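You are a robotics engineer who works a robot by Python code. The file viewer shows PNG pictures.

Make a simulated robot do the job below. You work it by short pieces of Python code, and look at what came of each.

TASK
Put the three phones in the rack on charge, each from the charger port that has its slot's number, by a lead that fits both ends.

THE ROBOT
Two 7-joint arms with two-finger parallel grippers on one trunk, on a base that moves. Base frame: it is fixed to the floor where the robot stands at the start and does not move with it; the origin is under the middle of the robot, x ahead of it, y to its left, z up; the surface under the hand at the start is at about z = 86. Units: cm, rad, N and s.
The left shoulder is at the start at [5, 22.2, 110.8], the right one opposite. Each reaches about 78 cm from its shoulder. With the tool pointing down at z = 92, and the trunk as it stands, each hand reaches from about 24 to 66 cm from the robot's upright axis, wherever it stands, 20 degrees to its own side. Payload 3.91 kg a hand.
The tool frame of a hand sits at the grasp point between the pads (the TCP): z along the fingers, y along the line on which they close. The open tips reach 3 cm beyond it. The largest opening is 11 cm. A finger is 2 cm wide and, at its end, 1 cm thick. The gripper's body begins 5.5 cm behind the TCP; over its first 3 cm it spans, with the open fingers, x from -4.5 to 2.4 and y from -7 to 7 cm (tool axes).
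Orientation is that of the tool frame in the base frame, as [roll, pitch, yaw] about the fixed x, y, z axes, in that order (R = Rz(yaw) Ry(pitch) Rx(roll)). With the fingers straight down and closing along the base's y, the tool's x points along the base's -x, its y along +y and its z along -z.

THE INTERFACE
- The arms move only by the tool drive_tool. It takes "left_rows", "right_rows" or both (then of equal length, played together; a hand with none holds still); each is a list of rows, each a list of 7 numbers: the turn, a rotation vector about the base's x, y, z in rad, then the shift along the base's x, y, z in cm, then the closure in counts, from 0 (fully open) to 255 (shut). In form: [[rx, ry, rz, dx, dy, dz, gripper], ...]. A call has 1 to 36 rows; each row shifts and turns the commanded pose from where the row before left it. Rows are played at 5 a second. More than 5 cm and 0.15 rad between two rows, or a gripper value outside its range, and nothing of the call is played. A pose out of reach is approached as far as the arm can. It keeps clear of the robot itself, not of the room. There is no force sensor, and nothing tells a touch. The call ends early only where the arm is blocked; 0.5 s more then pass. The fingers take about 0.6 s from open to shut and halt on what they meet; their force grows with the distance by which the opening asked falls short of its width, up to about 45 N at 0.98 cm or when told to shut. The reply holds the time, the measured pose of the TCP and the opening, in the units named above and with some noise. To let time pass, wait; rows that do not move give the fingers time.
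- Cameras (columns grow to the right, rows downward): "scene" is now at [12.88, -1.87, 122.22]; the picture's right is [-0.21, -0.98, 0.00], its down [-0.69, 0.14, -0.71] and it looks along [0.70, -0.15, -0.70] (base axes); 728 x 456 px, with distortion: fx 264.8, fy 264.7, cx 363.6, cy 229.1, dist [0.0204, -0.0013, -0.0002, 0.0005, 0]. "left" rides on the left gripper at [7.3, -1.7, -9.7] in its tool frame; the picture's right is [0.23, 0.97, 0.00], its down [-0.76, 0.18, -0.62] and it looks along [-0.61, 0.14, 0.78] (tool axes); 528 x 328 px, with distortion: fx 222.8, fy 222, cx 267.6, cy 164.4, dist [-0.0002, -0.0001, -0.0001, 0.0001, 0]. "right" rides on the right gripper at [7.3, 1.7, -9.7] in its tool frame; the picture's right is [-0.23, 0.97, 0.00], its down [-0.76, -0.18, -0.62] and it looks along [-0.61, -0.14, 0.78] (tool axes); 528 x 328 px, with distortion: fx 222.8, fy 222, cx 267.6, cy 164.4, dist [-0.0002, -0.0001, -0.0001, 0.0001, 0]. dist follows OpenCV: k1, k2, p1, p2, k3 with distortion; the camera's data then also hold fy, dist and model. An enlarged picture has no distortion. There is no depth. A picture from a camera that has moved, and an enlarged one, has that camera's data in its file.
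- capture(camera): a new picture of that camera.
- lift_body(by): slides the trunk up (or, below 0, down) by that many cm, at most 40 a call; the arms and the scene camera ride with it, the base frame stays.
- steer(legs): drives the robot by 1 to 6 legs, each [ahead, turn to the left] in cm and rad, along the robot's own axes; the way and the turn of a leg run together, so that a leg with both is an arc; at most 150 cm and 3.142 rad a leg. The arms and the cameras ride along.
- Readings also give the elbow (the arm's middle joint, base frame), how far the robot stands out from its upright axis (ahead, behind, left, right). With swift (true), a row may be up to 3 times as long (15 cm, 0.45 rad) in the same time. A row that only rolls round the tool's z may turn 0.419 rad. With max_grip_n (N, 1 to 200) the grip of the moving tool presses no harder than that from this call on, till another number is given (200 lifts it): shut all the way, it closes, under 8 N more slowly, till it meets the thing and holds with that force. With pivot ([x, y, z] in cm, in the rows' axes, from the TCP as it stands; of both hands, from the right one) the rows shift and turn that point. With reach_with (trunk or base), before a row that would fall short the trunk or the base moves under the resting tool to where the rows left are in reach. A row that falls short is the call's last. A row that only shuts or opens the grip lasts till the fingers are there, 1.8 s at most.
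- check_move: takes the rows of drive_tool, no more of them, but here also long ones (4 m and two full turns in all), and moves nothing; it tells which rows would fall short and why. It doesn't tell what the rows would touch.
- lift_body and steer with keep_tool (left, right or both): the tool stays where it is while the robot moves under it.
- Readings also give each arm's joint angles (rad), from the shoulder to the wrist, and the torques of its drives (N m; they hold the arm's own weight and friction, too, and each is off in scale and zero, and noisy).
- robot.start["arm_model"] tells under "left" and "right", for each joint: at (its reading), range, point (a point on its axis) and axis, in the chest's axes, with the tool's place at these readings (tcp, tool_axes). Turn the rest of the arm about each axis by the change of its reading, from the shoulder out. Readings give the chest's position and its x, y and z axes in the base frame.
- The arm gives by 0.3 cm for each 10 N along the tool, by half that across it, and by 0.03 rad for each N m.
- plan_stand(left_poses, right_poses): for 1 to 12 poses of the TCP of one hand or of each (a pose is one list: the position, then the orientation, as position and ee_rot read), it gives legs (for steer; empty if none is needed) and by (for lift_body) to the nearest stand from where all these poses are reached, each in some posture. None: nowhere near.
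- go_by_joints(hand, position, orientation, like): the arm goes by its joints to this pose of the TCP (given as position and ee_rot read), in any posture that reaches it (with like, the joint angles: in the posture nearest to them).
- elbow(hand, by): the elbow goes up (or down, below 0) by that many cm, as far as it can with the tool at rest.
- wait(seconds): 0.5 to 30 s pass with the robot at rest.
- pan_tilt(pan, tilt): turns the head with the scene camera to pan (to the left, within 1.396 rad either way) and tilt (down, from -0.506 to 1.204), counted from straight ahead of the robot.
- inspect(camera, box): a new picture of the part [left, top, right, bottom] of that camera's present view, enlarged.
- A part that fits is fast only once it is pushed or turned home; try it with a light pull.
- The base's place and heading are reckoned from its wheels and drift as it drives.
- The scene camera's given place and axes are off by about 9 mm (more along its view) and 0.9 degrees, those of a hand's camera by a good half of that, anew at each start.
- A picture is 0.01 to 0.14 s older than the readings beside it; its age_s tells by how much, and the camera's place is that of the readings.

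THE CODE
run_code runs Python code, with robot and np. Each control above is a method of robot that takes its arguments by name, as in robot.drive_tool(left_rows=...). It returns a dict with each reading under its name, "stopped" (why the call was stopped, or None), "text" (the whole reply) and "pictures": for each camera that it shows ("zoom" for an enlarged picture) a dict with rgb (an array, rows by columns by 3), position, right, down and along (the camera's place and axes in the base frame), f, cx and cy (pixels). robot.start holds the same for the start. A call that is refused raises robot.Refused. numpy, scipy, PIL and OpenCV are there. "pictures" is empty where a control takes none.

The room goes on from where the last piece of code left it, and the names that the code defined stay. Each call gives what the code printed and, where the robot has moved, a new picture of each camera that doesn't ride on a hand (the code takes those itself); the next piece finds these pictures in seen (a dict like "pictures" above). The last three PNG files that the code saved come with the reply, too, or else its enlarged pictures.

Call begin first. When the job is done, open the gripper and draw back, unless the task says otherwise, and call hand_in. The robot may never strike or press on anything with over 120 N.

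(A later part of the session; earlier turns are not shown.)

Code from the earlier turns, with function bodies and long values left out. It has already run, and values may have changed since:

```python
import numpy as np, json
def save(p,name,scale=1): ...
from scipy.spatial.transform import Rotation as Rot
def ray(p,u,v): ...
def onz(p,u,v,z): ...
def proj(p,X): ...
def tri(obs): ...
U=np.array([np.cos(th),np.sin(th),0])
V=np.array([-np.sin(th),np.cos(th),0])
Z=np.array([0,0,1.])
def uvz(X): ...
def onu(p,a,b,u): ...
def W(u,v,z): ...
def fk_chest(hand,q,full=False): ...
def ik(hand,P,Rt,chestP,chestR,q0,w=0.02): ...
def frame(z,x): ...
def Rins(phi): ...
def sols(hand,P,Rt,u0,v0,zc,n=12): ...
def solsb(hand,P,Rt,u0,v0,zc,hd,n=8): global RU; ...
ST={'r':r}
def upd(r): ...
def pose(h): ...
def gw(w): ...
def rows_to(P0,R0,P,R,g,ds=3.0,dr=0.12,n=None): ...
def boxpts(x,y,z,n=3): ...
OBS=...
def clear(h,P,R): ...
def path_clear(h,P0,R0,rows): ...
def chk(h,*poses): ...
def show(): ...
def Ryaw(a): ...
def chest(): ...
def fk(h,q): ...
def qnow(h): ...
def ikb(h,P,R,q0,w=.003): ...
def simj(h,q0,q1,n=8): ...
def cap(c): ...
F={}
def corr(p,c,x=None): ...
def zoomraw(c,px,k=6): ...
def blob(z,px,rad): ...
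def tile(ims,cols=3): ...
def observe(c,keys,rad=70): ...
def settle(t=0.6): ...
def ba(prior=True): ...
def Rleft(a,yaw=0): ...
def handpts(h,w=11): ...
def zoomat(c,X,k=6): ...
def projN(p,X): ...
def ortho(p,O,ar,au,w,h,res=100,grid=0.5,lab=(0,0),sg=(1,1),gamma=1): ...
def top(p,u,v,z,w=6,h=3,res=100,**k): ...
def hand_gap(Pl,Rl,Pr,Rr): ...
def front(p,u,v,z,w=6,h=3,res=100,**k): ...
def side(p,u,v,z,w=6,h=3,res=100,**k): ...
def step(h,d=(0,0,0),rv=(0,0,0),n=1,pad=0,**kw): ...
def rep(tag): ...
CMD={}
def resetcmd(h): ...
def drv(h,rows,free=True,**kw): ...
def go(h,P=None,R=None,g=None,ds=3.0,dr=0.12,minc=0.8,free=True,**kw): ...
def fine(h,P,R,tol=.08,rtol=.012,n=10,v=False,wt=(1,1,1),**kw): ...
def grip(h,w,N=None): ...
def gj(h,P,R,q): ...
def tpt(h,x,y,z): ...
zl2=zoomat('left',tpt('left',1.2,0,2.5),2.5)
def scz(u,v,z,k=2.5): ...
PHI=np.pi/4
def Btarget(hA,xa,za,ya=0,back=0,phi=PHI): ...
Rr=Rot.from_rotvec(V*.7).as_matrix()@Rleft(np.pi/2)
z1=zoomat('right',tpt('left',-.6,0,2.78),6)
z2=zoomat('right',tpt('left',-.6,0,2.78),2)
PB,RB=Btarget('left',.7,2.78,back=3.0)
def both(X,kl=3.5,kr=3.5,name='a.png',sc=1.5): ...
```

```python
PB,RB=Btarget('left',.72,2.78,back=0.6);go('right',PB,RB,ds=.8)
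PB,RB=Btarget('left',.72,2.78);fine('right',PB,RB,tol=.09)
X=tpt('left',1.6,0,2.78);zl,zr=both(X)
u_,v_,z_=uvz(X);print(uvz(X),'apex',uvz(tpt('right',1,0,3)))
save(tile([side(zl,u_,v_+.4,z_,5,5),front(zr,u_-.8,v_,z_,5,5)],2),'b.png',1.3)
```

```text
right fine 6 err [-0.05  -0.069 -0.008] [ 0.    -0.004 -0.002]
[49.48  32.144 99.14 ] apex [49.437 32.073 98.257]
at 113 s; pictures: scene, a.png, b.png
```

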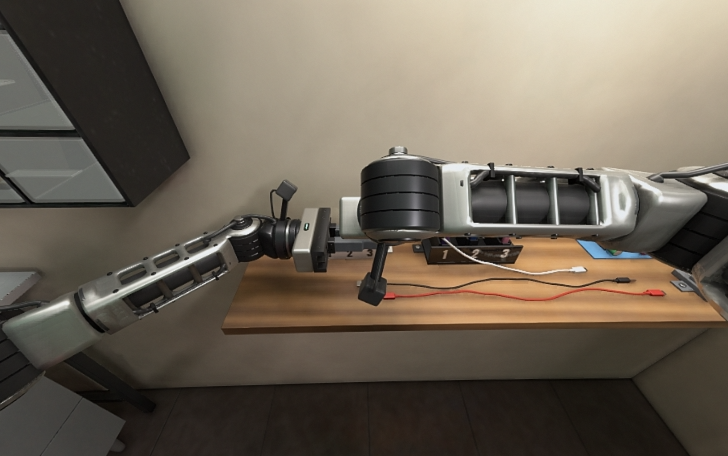

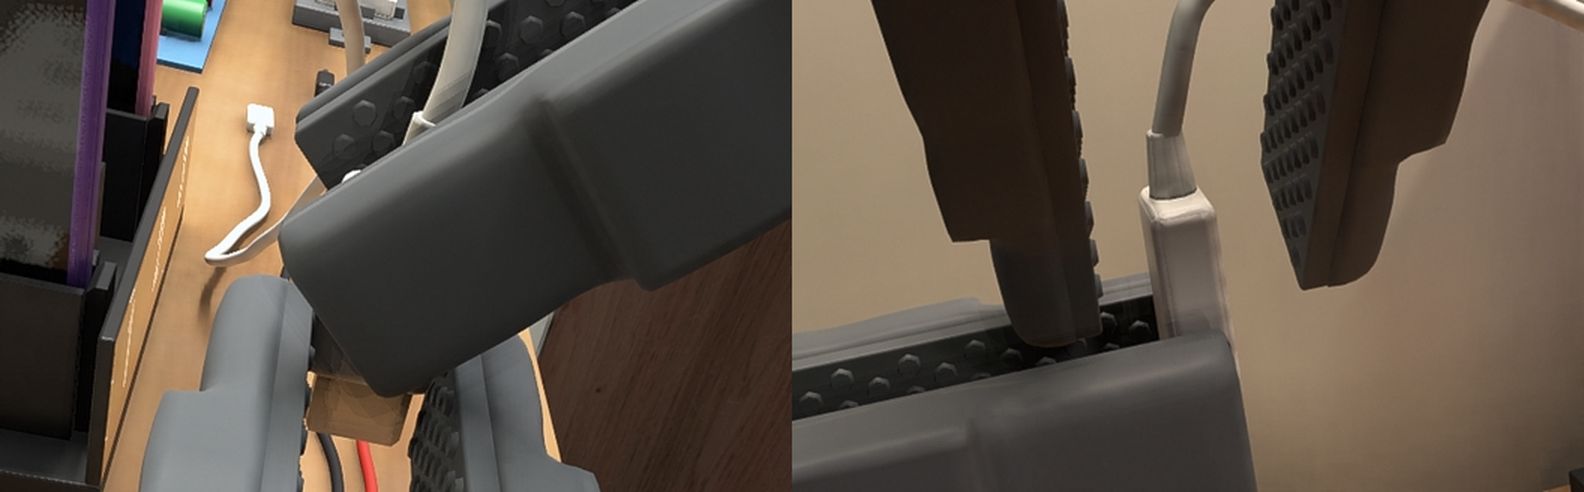

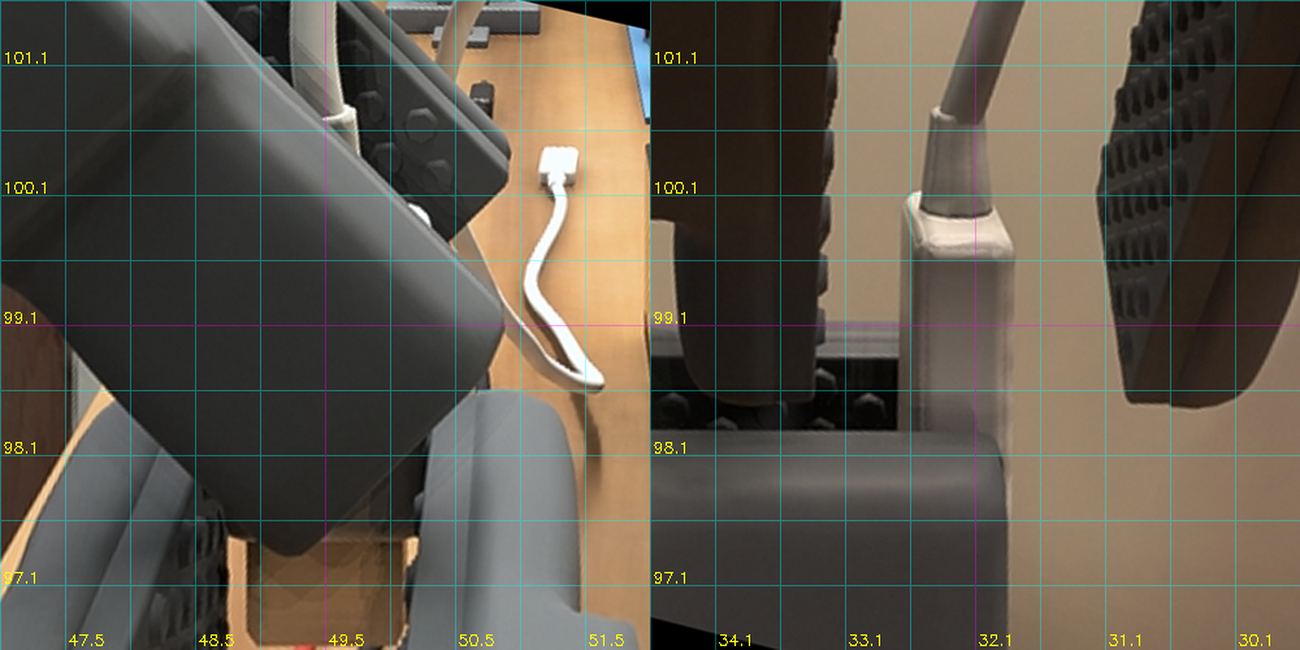

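```python
PB,RB=Btarget('left',.72,2.70);fine('right',PB,RB,tol=.09,wt=(.6,1,.6))
grip('right',0,40)
zl,zr=both(X)
grip('left',2.6)
go('left',CMD['left'][0]+W(0,0,-.5),ds=.5)
go('left',CMD['left'][0]+W(0,4,0),ds=1)
Xb=tpt('right',1,0,3)
zl,zr=both(Xb,name='b.png')
u_,v_,z_=uvz(Xb);print(uvz(Xb))
save(tile([side(zl,u_,v_+.22,z_,5,5),front(zr,u_-.6,v_,z_,5,5)],2),'c.png',1.3);show()
```

```text
right fine 3 err [-0.068 -0.009  0.131] [ 0.001  0.    -0.002]
right width 0.69
left width 2.64
[49.444 32.275 98.382]
left [49.457 38.965 97.02 ] z [-0.001 -1.     0.001] x [0.    0.001 1.   ] w 2.64 q [ 0.805  0.726 -1.04   1.56  -0.51   0.862 -1.621] el [26.523 75.624 99.29 ]
right [ 48.028  32.264 101.21 ] z [ 0.708  0.004 -0.707] x [-0.707 -0.002 -0.708] w 0.69 q [ 1.442  0.368 -1.452  2.086  0.709 -1.735  1.564] el [ 35.91    3.555 110.96 ]
chest [11.7, 33.42, 114.55] t 118.4
at 118 s; pictures: scene, a.png, b.png, c.png
```

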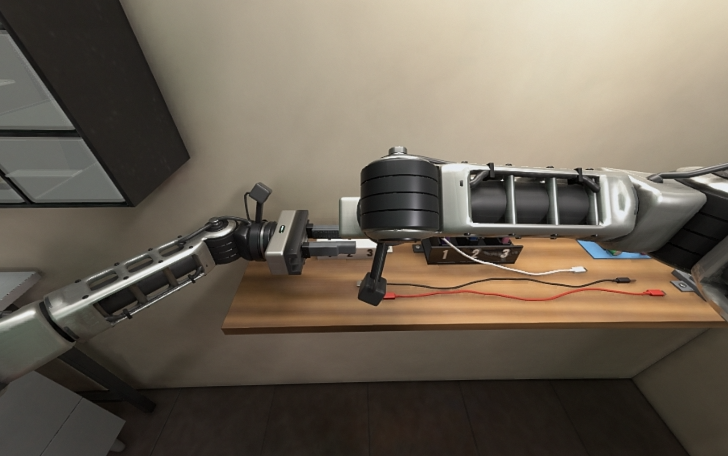

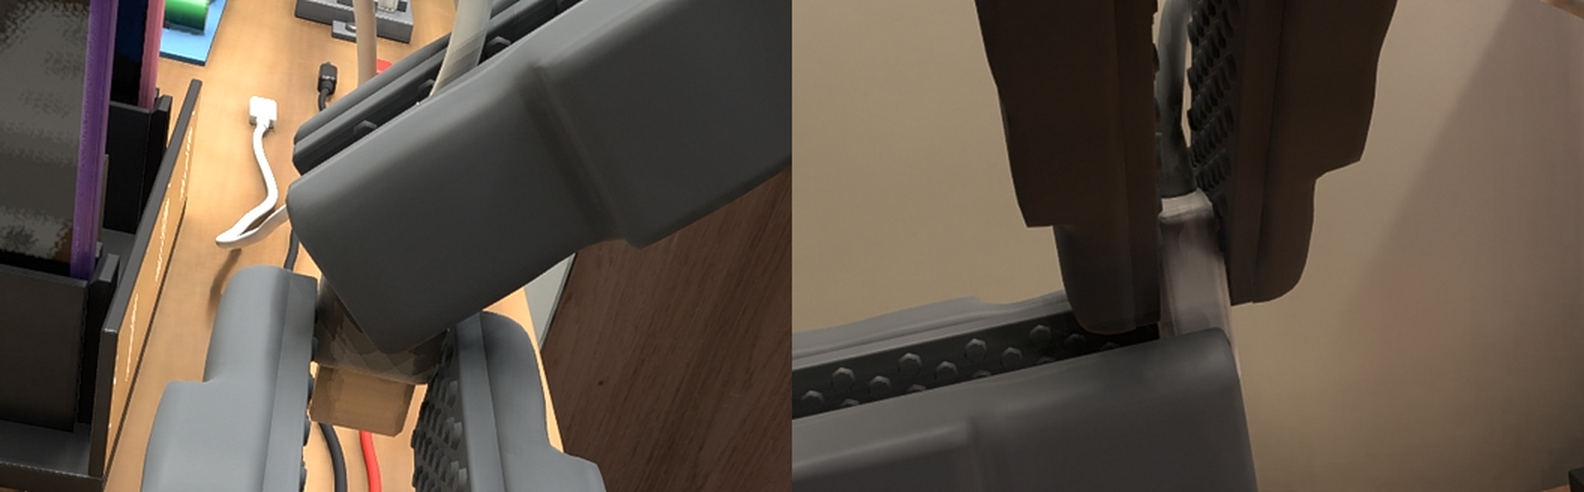

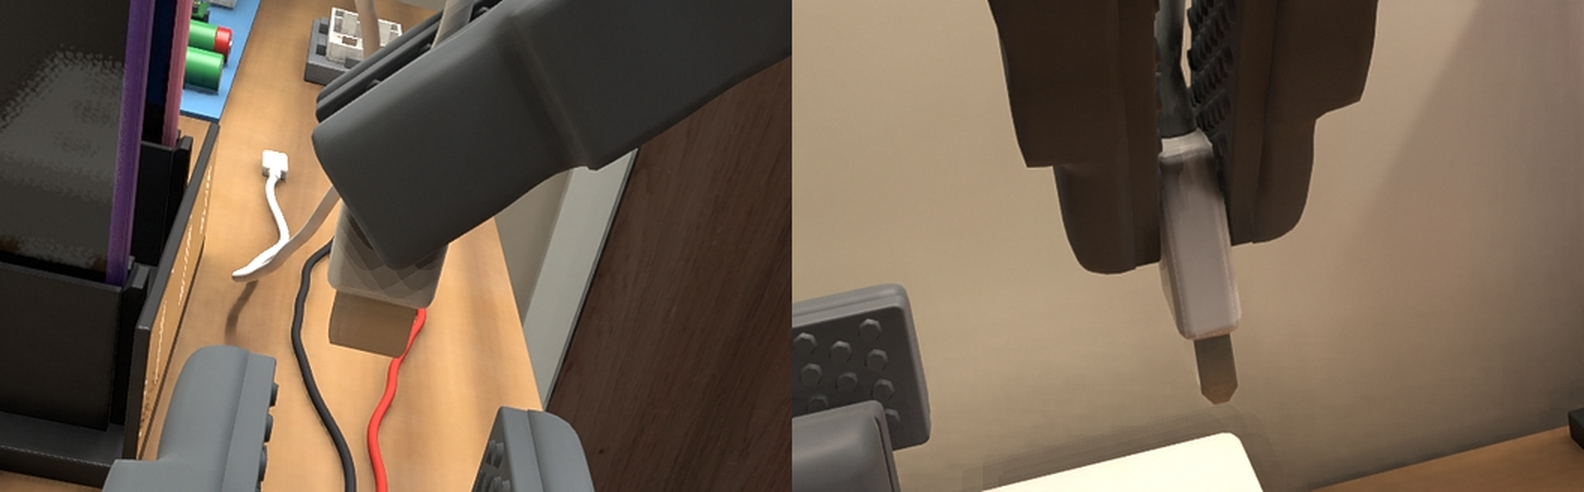

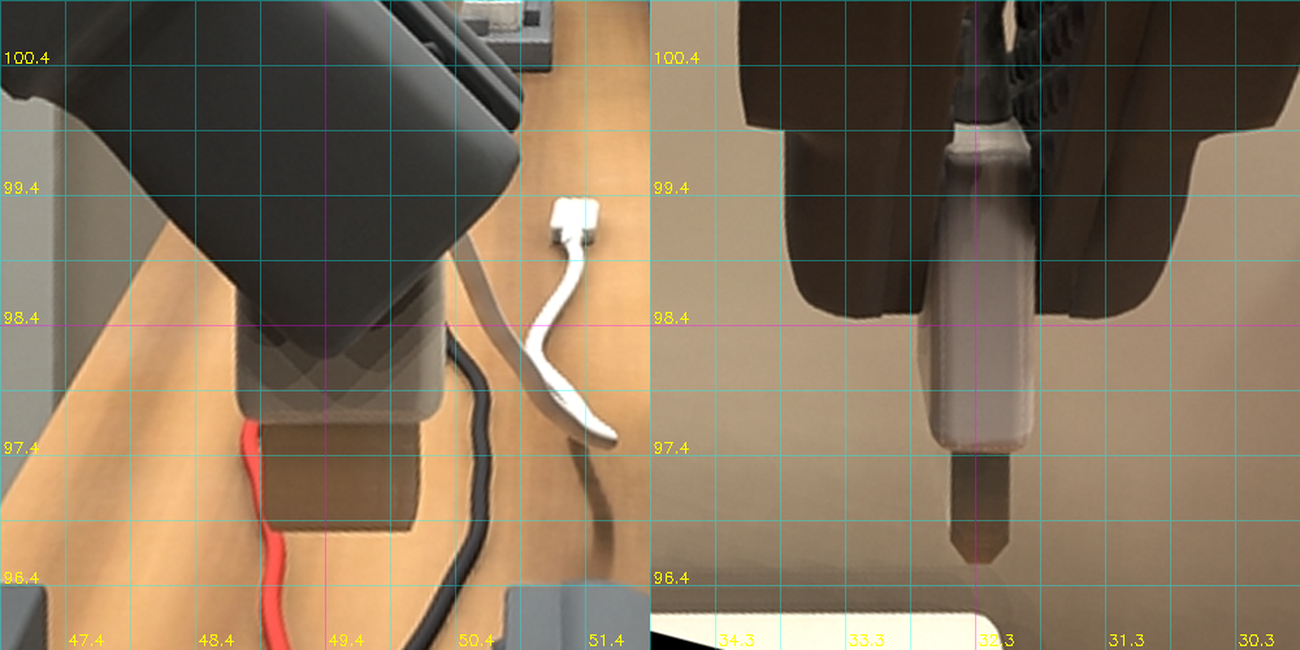

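```python
TIP={}
def settip(h,X): P,R=pose(h);TIP[h]=(R.T@(X-P),R.T@np.c_[U,V,Z])
settip('right',W(49.55,32.25,96.7))
def tip(h): P,R=pose(h);return P+R@TIP[h][0]
def plugpose(h,X,Rp=None):
    Rp=np.c_[U,V,Z] if Rp is None else Rp
    R=Rp@TIP[h][1].T;return X-R@TIP[h][0],R
print(TIP)
Pv,Rv=W(54,49,95),Rleft(1.5,.3)
chk('left',(W(49.5,47,96),Rleft(1.55,.15)),(Pv,Rv))
PB,RB=plugpose('right',F['c1']+W(0,0,1.5))
chk('right',plugpose('right',W(53,41,95)),(PB,RB));print(hand_gap(Pv,Rv,PB,RB))
```

```text
{'right': (array([ 2.115, -0.029,  4.264]), array([[-0.707, -0.002, -0.708],
       [-0.004,  1.   ,  0.002],
       [ 0.708,  0.004, -0.707]]))}
clear (np.float64(0.8), 'cab') clear (np.float64(0.6), 'cab') every row is in reach
clear (np.float64(12.0), 'shelf') clear (np.float64(7.1), 'wall') every row is in reach
4.5135546950349275
at 118 s; pictures: scene
```

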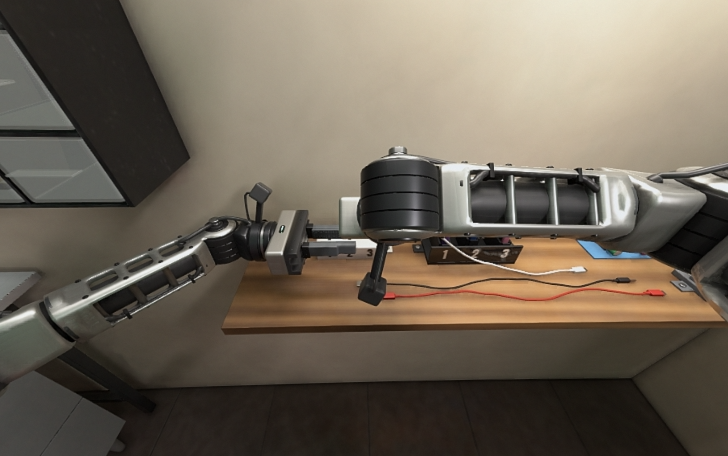

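```python
Pv,Rv=W(54,48.5,94.6),Rleft(1.5,.55)
w1=(W(50,44,96),Rleft(1.55,.4))
t=chk('left',w1,(Pv,Rv));print(hand_gap(Pv,Rv,PB,RB))
go('left',*w1,g=gw(9),minc=2);go('left',Pv,Rv,minc=1.2)
go('right',*plugpose('right',W(53,39,95)),ds=2)
go('right',*plugpose('right',F['c1']+W(0,0,1.5)),ds=1.5)
zl,zr=both(F['c1']+W(0,0,1),5,4);show();save(cap('left'),'b.png',1.5)
```

```text
clear (np.float64(1.5), 'cab') clear (np.float64(2.3), 'shelf') every row is in reach
3.4081849929438413
Traceback (most recent call last):
  File "code34", line 5, in <module>
    go('left',*w1,g=gw(9),minc=2);go('left',Pv,Rv,minc=1.2)
    ~~^^^^^^^^^^^^^^^^^^^^^^^^^^^
  File "code26", line 22, in go
    if c[0]<minc: raise Exception(f'clearance {c}')
                  ^^^^^^^^^^^^^^^^^^^^^^^^^^^^^^^^^
Exception: clearance (np.float64(1.5), 'cab')
at 118 s; pictures: scene
```

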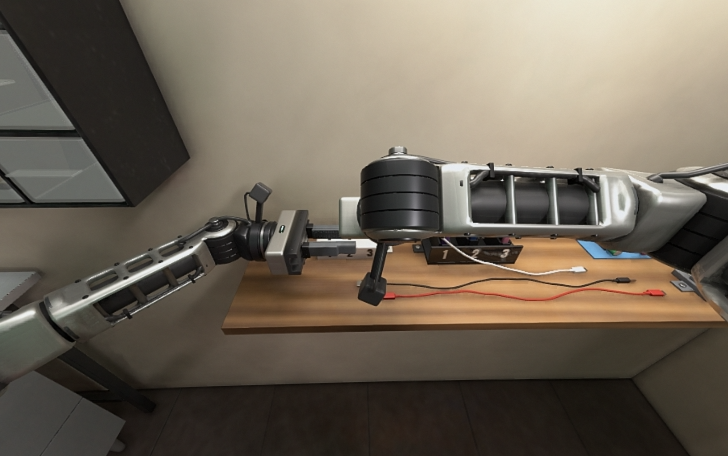

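```python
go('left',W(50,39.5,95.6),Rleft(1.55,.45),g=gw(2.6),minc=2);go('left',W(51,47,95),Rv,minc=2);go('left',Pv,Rv,g=gw(9),minc=2)
go('right',*plugpose('right',W(53,39,95)),ds=2)
go('right',*plugpose('right',F['c1']+W(0,0,1.5)),ds=1.5)
zl,zr=both(F['c1']+W(0,0,1),5,4);show();save(cap('left'),'b.png',1.5)
```

```text
left [53.946 48.454 94.54 ] z [ 0.521 -0.851 -0.07 ] x [ 0.036 -0.059  0.998] w 9.03 q [ 0.567  0.946 -0.883  1.738 -0.478  0.379 -1.674] el [20.277 80.205 99.74 ]
right [56.785 41.905 95.56 ] z [ 0.708  0.004 -0.707] x [-0.707 -0.002 -0.708] w 0.69 q [ 1.372  0.028 -1.534  1.47   0.592 -1.466  1.452] el [ 37.254  13.47  109.22 ]
chest [11.56, 33.48, 114.76] t 124.7
at 125 s; pictures: scene, a.png, b.png
```

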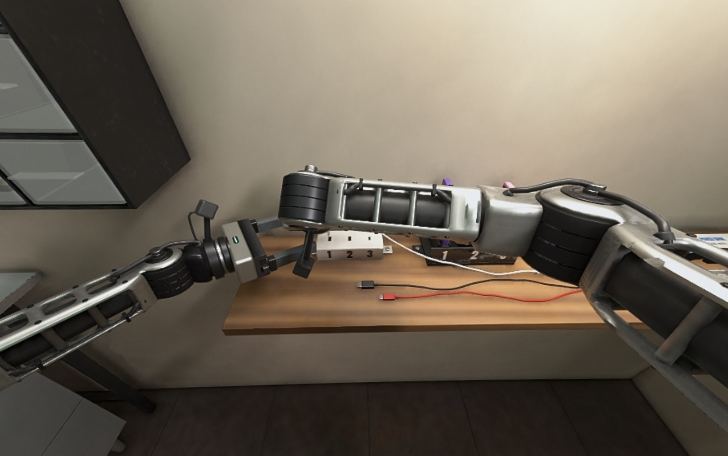

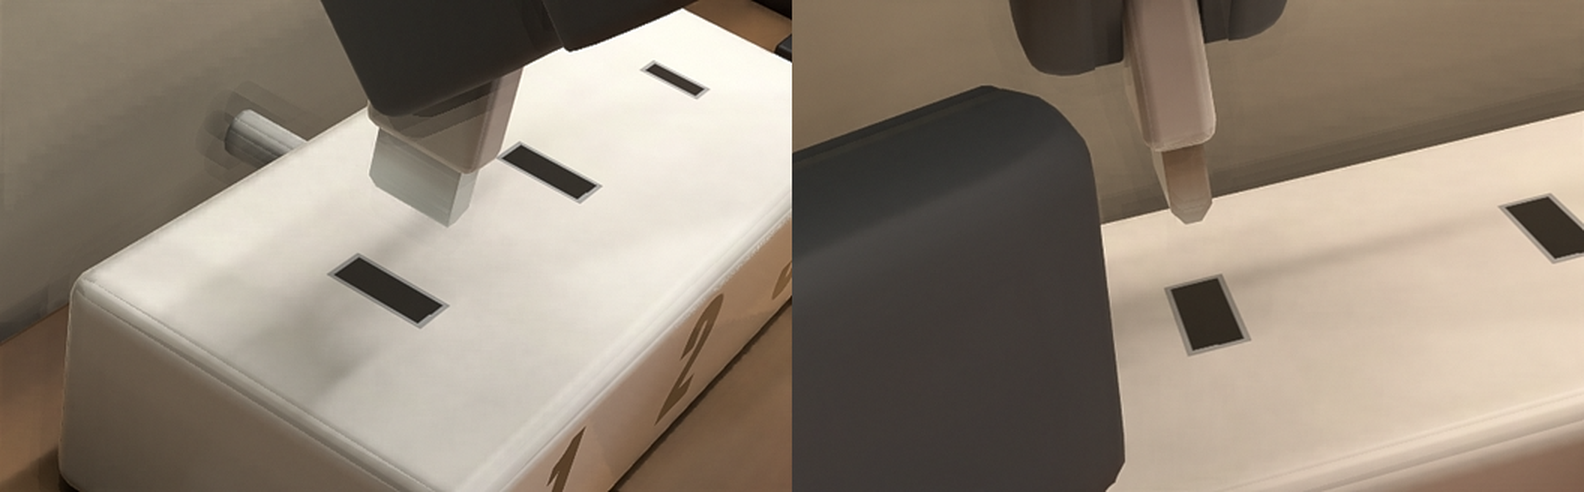

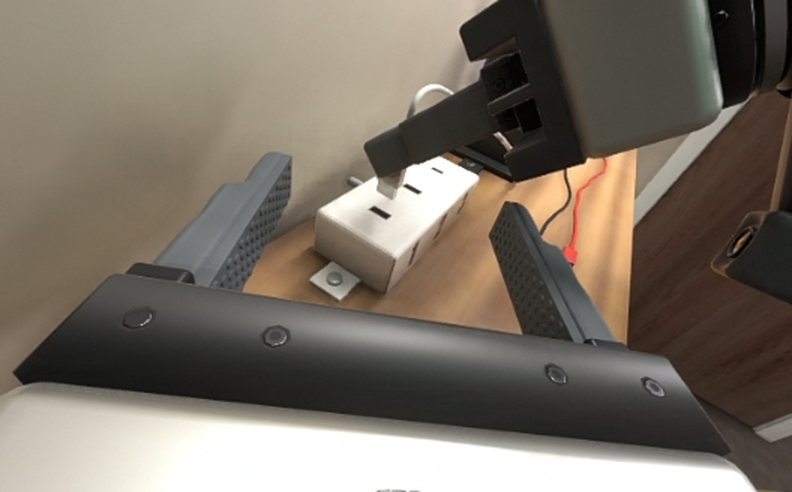

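```python
def fingerpts(w): return np.r_[boxpts((-1,1),(w/2,w/2+1.3),(-5.5,3),4),boxpts((-1,1),(-w/2-1.3,-w/2),(-5.5,3),4)]
def hand_gap(Pl,Rl,Pr,Rr,wl=None,wr=None):
    wl=ST['r']['left_gripper_width'] if wl is None else wl; wr=ST['r']['right_gripper_width'] if wr is None else wr
    A=np.r_[handpts('left'),fingerpts(wl)]@Rl.T+Pl;B=np.r_[handpts('right'),fingerpts(wr)]@Rr.T+Pr
    return np.linalg.norm(A[:,None]-B[None],axis=2).min()
Pv,Rv=W(54,52,93.8),Rleft(1.45,.45)
PB,RB=plugpose('right',F['c1']+W(0,0,-1))
print(hand_gap(Pv,Rv,PB,RB,7));chk('left',(Pv,Rv))
go('left',Pv,Rv,g=gw(7),minc=1.2)
def anchored(c,k,X,zk=6):
    z=zoomat(c,X,zk);b=blob(z,proj(z,F[k]),45)
    if b is None: print('no blob',c);return z
    o,d=ray(z,*b[1]);e=F[k]-(o+d*((F[k]-o)@d));z=dict(z);z['position']=z['position']+e;print(c,'anchor shift',uvz(e));return z
def measure(k,hB,hw,ht,name='a.png',X=None):
    hA='left' if hB=='right' else 'right';s=1 if hA=='left' else -1
    u_,v_,z_=uvz(F[k]);X=F[k]+W(0,0,.8) if X is None else X
    zA=anchored(hA,k,X);zB=anchored(hB,k,X,4.5)
    ims=[ortho(zA,W(u_,v_+s*ht,z_+1),U,Z,3,3.4,200,grid=.2,lab=(0,1)),ortho(zB,W(u_-hw,v_,z_+1),-V,Z,3,3.4,200,grid=.2,lab=(0,1),sg=(-1,1)),
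         np.r_[ortho(zA,F[k],-V,U,2.4,1.7,200,grid=.2,sg=(-1,1)),ortho(zB,F[k],-V,U,2.4,1.7,200,grid=.2,sg=(-1,1))]]
    save(np.concatenate(ims,1),name);print('model tip rel',uvz(tip(hB)-F[k]),'camA rel',uvz(zA['position']-F[k]),'camB rel',uvz(zB['position']-F[k]));return zA,zB
go('right',*plugpose('right',F['c1']+W(0,0,.7)),ds=1)
zA,zB=measure('c1','right',.6,.225)
```

```text
1.4839544854905398
clear (np.float64(0.5), 'cab') every row is in reach
Traceback (most recent call last):
  File "code36", line 10, in <module>
    go('left',Pv,Rv,g=gw(7),minc=1.2)
    ~~^^^^^^^^^^^^^^^^^^^^^^^^^^^^^^^
  File "code26", line 22, in go
    if c[0]<minc: raise Exception(f'clearance {c}')
                  ^^^^^^^^^^^^^^^^^^^^^^^^^^^^^^^^^
Exception: clearance (np.float64(0.5), 'cab')
at 125 s; pictures: scene
```

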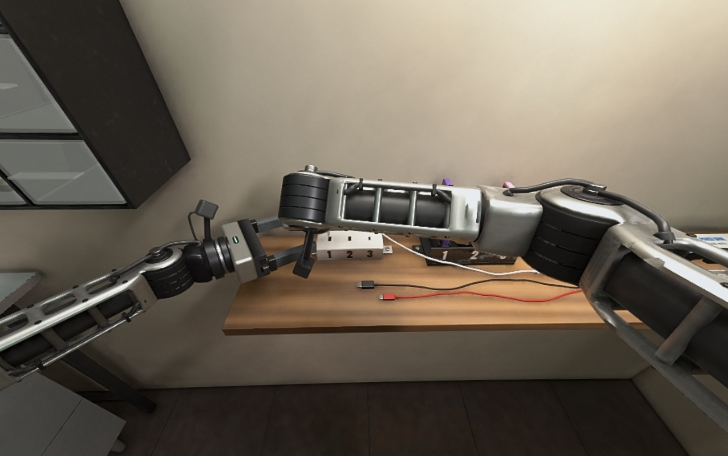

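```python
SC=corr(seen['scene'],'scene')
a=onu(SC,190,160,63.4);print('cab back',uvz(a),'front',uvz(onz(SC,133,209,a[2])))
print('shelf',uvz(onz(SC,223,329,86)),uvz(onz(SC,260,238,86)),uvz(onz(SC,560,234,86)),uvz(onz(SC,400,326,86)))
for Pv,Rv in [(W(54,52,92.6),Rleft(1.5,.45)),(W(54.5,53,92.3),Rleft(1.55,.4)),(W(54,51.5,92.8),Rleft(1.5,.55))]:
    print(hand_gap(Pv,Rv,PB,RB,6),clear('left',Pv,Rv));chk('left',(W(53.5,51,94),Rv),(Pv,Rv))
```

```text
cab back [ 63.4    66.766 105.053] front [ 47.812  67.157 105.053]
shelf [40.252 58.191 86.   ] [62.841 58.503 86.   ] [ 63.257 -11.635  86.   ] [40.249 28.763 86.   ]
2.18752781450493 (np.float64(0.2), 'cab')
clear (np.float64(1.0), 'cab') clear (np.float64(0.2), 'cab') every row is in reach
2.037620997311578 (np.float64(1.1), 'cab')
clear (np.float64(0.4), 'cab') clear (np.float64(1.1), 'cab') every row is in reach
1.5695392686563372 (np.float64(0.7), 'shelf')
clear (np.float64(1.3), 'cab') clear (np.float64(0.7), 'shelf') every row is in reach
at 125 s; pictures: scene
```

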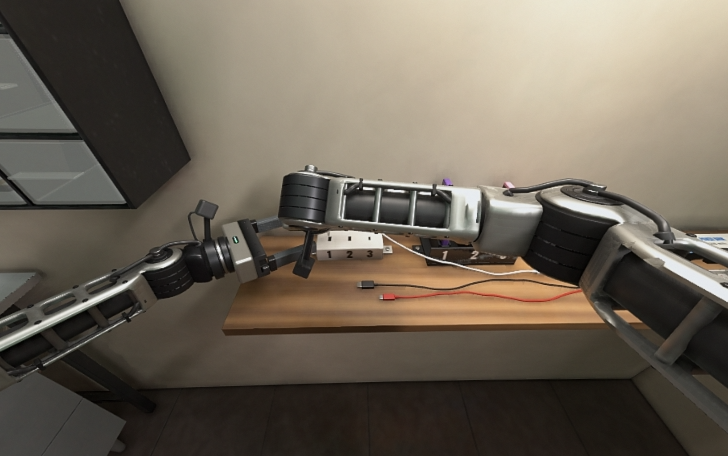

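```python
OBS['cab']=((47.5,64),(66.3,105),(104.7,140));OBS['wall']=((63.0,99),(-200,200),(0,250));OBS['shelf']=((40,64),(-60,58.6),(83,86))
Pv,Rv=W(54,51.7,93.0),Rleft(1.5,.47)
print(hand_gap(Pv,Rv,PB,RB,6),clear('left',Pv,Rv))
go('left',Pv,Rv,g=gw(6),minc=1.0,ds=1.5)
def anchored(c,k,X,zk=6):
    z=zoomat(c,X,zk);b=blob(z,proj(z,F[k]),45)
    if b is None: print('no blob',c);return z
    o,d=ray(z,*b[1]);e=F[k]-(o+d*((F[k]-o)@d));z=dict(z);z['position']=z['position']+e;print(c,'anchor shift',uvz(e));return z
def measure(k,hB,hw,ht,name='a.png',X=None):
    hA='left' if hB=='right' else 'right';s=1 if hA=='left' else -1
    u_,v_,z_=uvz(F[k]);X=F[k]+W(0,0,.8) if X is None else X
    zA=anchored(hA,k,X);zB=anchored(hB,k,X,4.5)
    ims=[ortho(zA,W(u_,v_+s*ht,z_+1),U,Z,3,3.4,200,grid=.2,lab=(0,1)),ortho(zB,W(u_-hw,v_,z_+1),-V,Z,3,3.4,200,grid=.2,lab=(0,1),sg=(-1,1)),
         np.r_[ortho(zA,F[k],-V,U,2.4,1.7,200,grid=.2,sg=(-1,1)),ortho(zB,F[k],-V,U,2.4,1.7,200,grid=.2,sg=(-1,1))]]
    save(np.concatenate(ims,1),name);print('model tip rel',uvz(tip(hB)-F[k]),'camA rel',uvz(zA['position']-F[k]),'camB rel',uvz(zB['position']-F[k]));return zA,zB
go('right',*plugpose('right',F['c1']+W(0,0,.7)),ds=1)
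zA,zB=measure('c1','right',.6,.225)
```

```text
1.6638457694881776 (np.float64(0.9), 'shelf')
Traceback (most recent call last):
  File "code38", line 5, in <module>
    go('left',Pv,Rv,g=gw(6),minc=1.0,ds=1.5)
    ~~^^^^^^^^^^^^^^^^^^^^^^^^^^^^^^^^^^^^^^
  File "code26", line 22, in go
    if c[0]<minc: raise Exception(f'clearance {c}')
                  ^^^^^^^^^^^^^^^^^^^^^^^^^^^^^^^^^
Exception: clearance (np.float64(0.9), 'shelf')
at 125 s; pictures: none, as the robot has not moved
```

```python
Pv,Rv=W(54,51.7,93.4),Rleft(1.5,.47)
print(hand_gap(Pv,Rv,PB,RB,6),clear('left',Pv,Rv))
go('left',Pv,Rv,g=gw(6),minc=.7,ds=1.5)
def anchored(c,k,X,zk=6):
    z=zoomat(c,X,zk);b=blob(z,proj(z,F[k]),45)
    if b is None: print('no blob',c);return z
    o,d=ray(z,*b[1]);e=F[k]-(o+d*((F[k]-o)@d));z=dict(z);z['position']=z['position']+e;print(c,'anchor shift',uvz(e));return z
def measure(k,hB,hw,ht,name='a.png',X=None):
    hA='left' if hB=='right' else 'right';s=1 if hA=='left' else -1
    u_,v_,z_=uvz(F[k]);X=F[k]+W(0,0,.8) if X is None else X
    zA=anchored(hA,k,X);zB=anchored(hB,k,X,4.5)
    ims=[ortho(zA,W(u_,v_+s*ht,z_+1),U,Z,3,3.4,200,grid=.2,lab=(0,1)),ortho(zB,W(u_-hw,v_,z_+1),-V,Z,3,3.4,200,grid=.2,lab=(0,1),sg=(-1,1)),
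         np.r_[ortho(zA,F[k],-V,U,2.4,1.7,200,grid=.2,sg=(-1,1)),ortho(zB,F[k],-V,U,2.4,1.7,200,grid=.2,sg=(-1,1))]]
    save(np.concatenate(ims,1),name);print('model tip rel',uvz(tip(hB)-F[k]),'camA rel',uvz(zA['position']-F[k]),'camB rel',uvz(zB['position']-F[k]));return zA,zB
go('right',*plugpose('right',F['c1']+W(0,0,.7)),ds=1)
zA,zB=measure('c1','right',.6,.225)
```

```text
1.3958259114343405 (np.float64(1.3), 'shelf')
left anchor shift [-0.055  0.16  -0.299]
right anchor shift [0.043 0.105 0.059]
model tip rel [0.004 0.141 0.721] camA rel [-7.329 19.048 11.543] camB rel [-14.185   1.592   7.669]
at 127 s; pictures: scene, a.png
```

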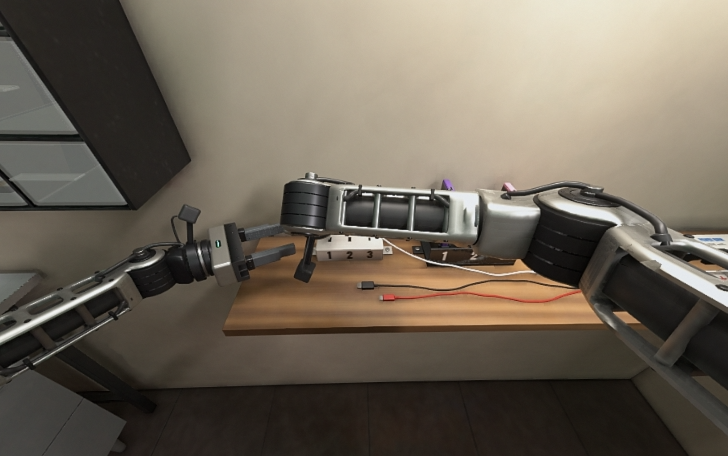

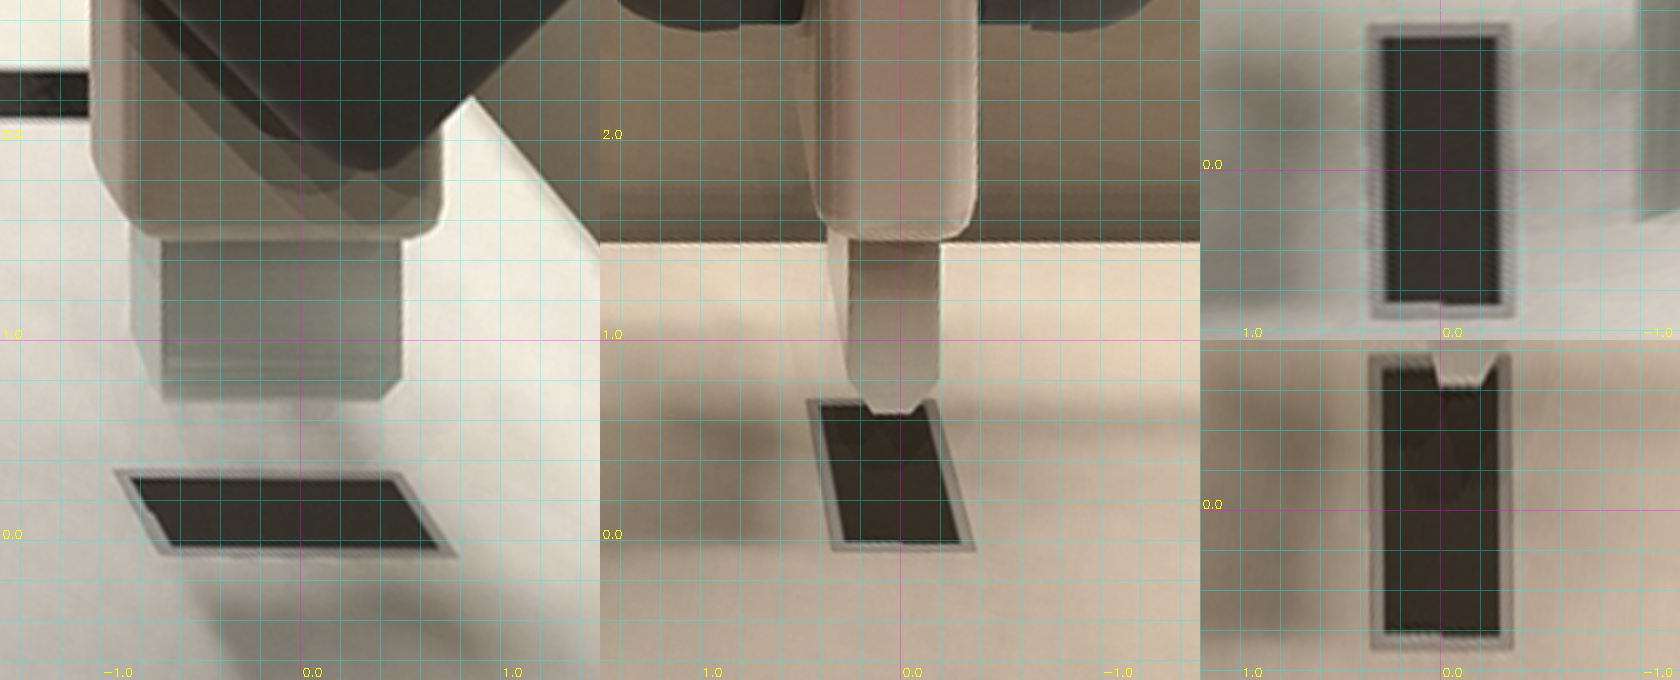

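```python
def fixtip(h,k,rel):
    P,R=pose(h);TIP[h]=(R.T@(F[k]+W(*rel)-P),TIP[h][1])
fixtip('right','c1',(-.10,.04,.71))
RP=Ryaw(.01)@np.c_[U,V,Z]
def tipgo(h,k,rel,free=True,ds=.25,**kw):
    go(h,*plugpose(h,F[k]+W(*rel),RP),ds=ds,dr=.03,free=free,minc=-9,**kw)
    P,R=pose(h);Pc,Rc,_=CMD[h]
    print('tip',uvz(tip(h)-F[k]),'cmd',np.array(rel),'rot err',uvz(Rot.from_matrix(R@Rc.T).as_rotvec()),'tq',ST['r'][h+'_joint torques'])
for zz in(.45,.35,.25,.15): tipgo('right','c1',(0,0,zz))
tipgo('right','c1',(0,0,-.3),free=False,ds=.15)
zl,zr=both(F['c1']+W(0,0,.8),6,5)
```

```text
tip [-0.068 -0.113  0.48 ] cmd [0.   0.   0.45] rot err [-0. -0.  0.] tq [11.87, -2.1, 5.21, 0.75, -0.78, 0.2, -0.05]
tip [0.01 0.03 0.35] cmd [0.   0.   0.35] rot err [-0.  0.  0.] tq [11.74, -2.25, 5.12, 0.8, -0.81, 0.23, -0.01]
tip [ 0.005 -0.075  0.22 ] cmd [0.   0.   0.25] rot err [ 0. -0.  0.] tq [11.88, -1.98, 5.21, 0.77, -0.8, 0.23, -0.02]
tip [-0.085 -0.045  0.2  ] cmd [0.   0.   0.15] rot err [-0.  0.  0.] tq [11.88, -1.93, 5.26, 0.85, -0.8, 0.23, -0.02]
tip [ 0.026 -0.117 -0.035] cmd [ 0.   0.  -0.3] rot err [-0.003 -0.003  0.   ] tq [10.51, -3.33, 4.66, 1.24, -0.21, 0.74, 0.02]
at 130 s; pictures: scene, a.png
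```

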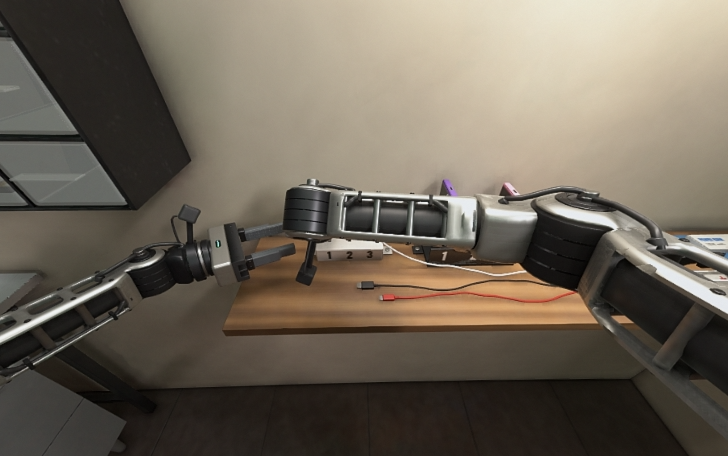

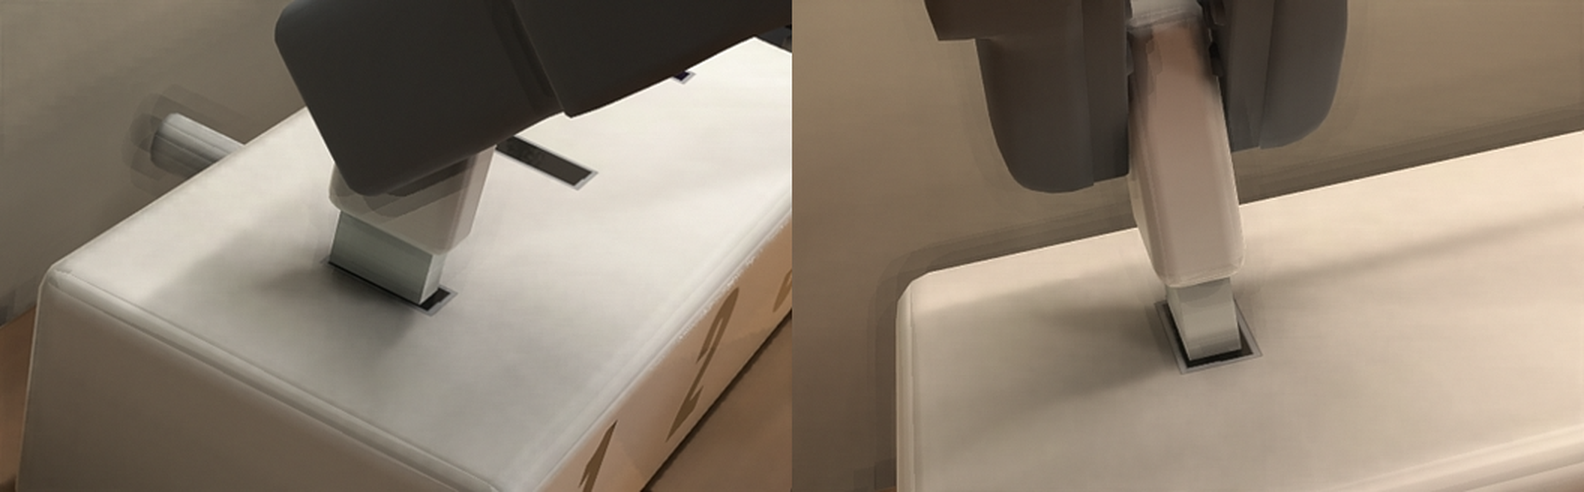

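```python
TQ0={}
def tare(h): TQ0[h]=np.array(ST['r'][h+'_joint torques'])
TQ0['right']=np.array([11.85,-2.05,5.2,.8,-.8,.225,-.025])
def force(h):
    c,Rc=chest();P,R,pts,ax=fk_chest(h,qnow(h),True);pts=pts@Rc.T+c;ax=ax@Rc.T
    X=tip(h) if h in TIP else pose(h)[0]
    J=np.cross(ax,(X-pts)/100);w=1/np.array([.25,.25,.12,.12,.04,.04,.04])
    d=np.array(ST['r'][h+'_joint torques'])-TQ0[h]
    return uvz(-np.linalg.lstsq(J*w[:,None],d*w,rcond=None)[0])
print(force('right'))
ANC={}
def meas2(k,hB,hw,ht,name='a.png'):
    hA='left' if hB=='right' else 'right';s=1 if hA=='left' else -1
    u_,v_,z_=uvz(F[k]);X=F[k]+W(0,0,.8)
    zA=zoomat(hA,X,6);zB=zoomat(hB,X,5)
    for z,c in((zA,hA),(zB,hB)): z['position']=z['position']+ANC.get(c,0)
    ims=[ortho(zA,W(u_,v_+s*ht,z_+1),U,Z,3,3.4,200,grid=.2,lab=(0,1)),ortho(zB,W(u_-hw,v_,z_+1),-V,Z,3,3.4,200,grid=.2,lab=(0,1),sg=(-1,1))]
    save(np.concatenate(ims,1),name,1.2);print('model tip rel',uvz(tip(hB)-F[k]))
ANC={'left':W(-.055,.16,-.299),'right':W(.043,.105,.059)}
meas2('c1','right',.6,.225)
```

```text
[ 0.408 -2.421  2.937]
model tip rel [ 0.026 -0.117 -0.035]
at 130 s; pictures: a.png
```

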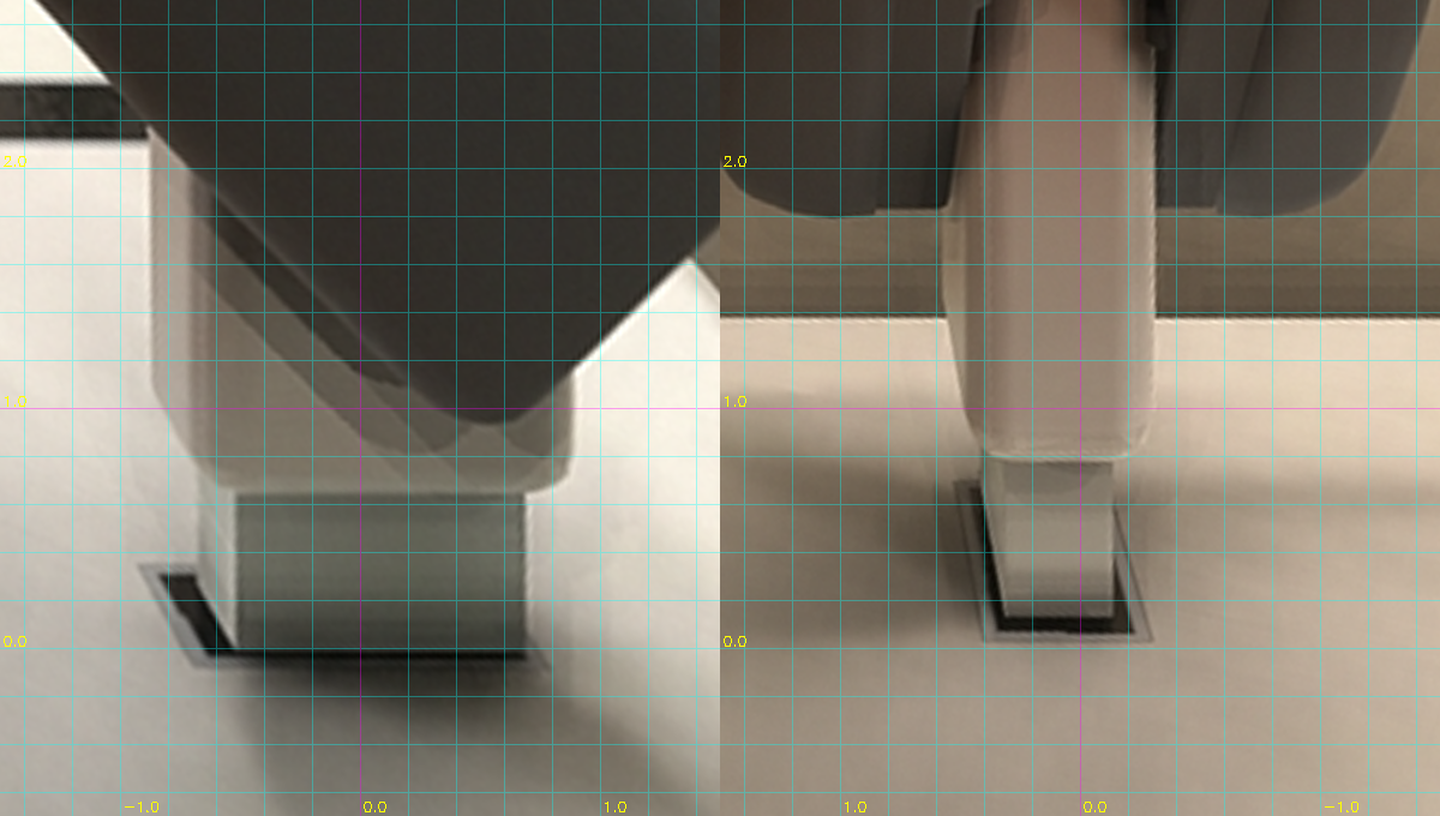

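```python
def push(h,k,rel,ds=.15):
    go(h,*plugpose(h,F[k]+W(*rel),RP),ds=ds,dr=.03,free=False,minc=-9)
    f=force(h);print('cmd',np.array(rel),'tip',uvz(tip(h)-F[k]),'F',np.round(f,1));return f
for zz in(-.35,-.55,-.75):
    f=push('right','c1',(-.05,-.13,zz))
    if f[2]>12: break
meas2('c1','right',.6,.225)
```

```text
cmd [-0.05 -0.13 -0.35] tip [-0.002 -0.135 -0.063] F [ 2.3 -1.2  2.3]
cmd [-0.05 -0.13 -0.55] tip [-0.014 -0.137 -0.281] F [ 0.9 -1.   4.9]
cmd [-0.05 -0.13 -0.75] tip [-0.068 -0.163 -0.277] F [ 1.5 -1.6  6.5]
model tip rel [-0.068 -0.163 -0.277]
at 132 s; pictures: scene, a.png
```

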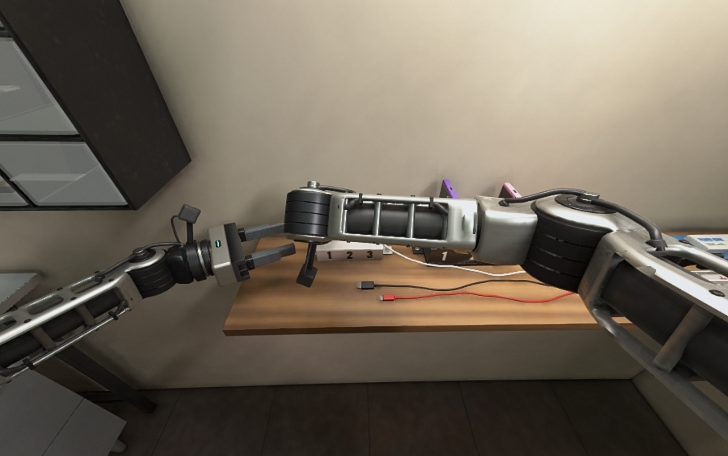

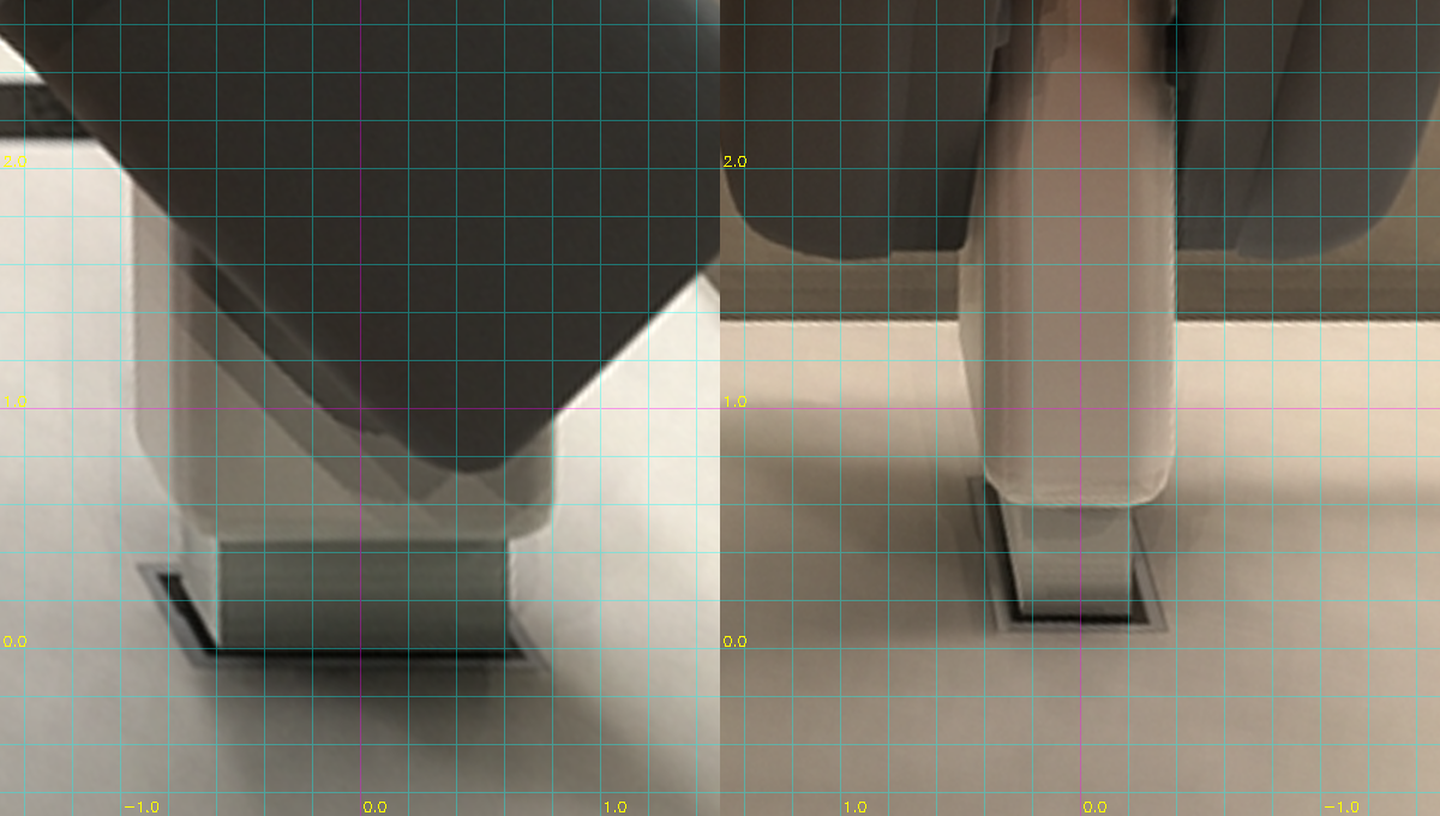

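```python
for zz in(-1.0,-1.2,-1.4,-1.6,-1.8):
    f=push('right','c1',(-.03,-.17,zz))
    if f[2]>16: break
meas2('c1','right',.6,.225)
```

```text
cmd [-0.03 -0.17 -1.  ] tip [-0.038 -0.25  -0.304] F [ 1.2 -1.8  9.1]
cmd [-0.03 -0.17 -1.2 ] tip [-0.059 -0.065 -0.728] F [ 0.9 -2.8  7.4]
cmd [-0.03 -0.17 -1.4 ] tip [-0.076 -0.123 -0.737] F [ 1.4 -2.   9.1]
cmd [-0.03 -0.17 -1.6 ] tip [-0.081 -0.134 -0.746] F [-0.1 -2.2 12.4]
cmd [-0.03 -0.17 -1.8 ] tip [-0.07  -0.135 -0.75 ] F [ 1.7 -1.1 13.2]
model tip rel [-0.07  -0.135 -0.75 ]
at 136 s; pictures: scene, a.png
```

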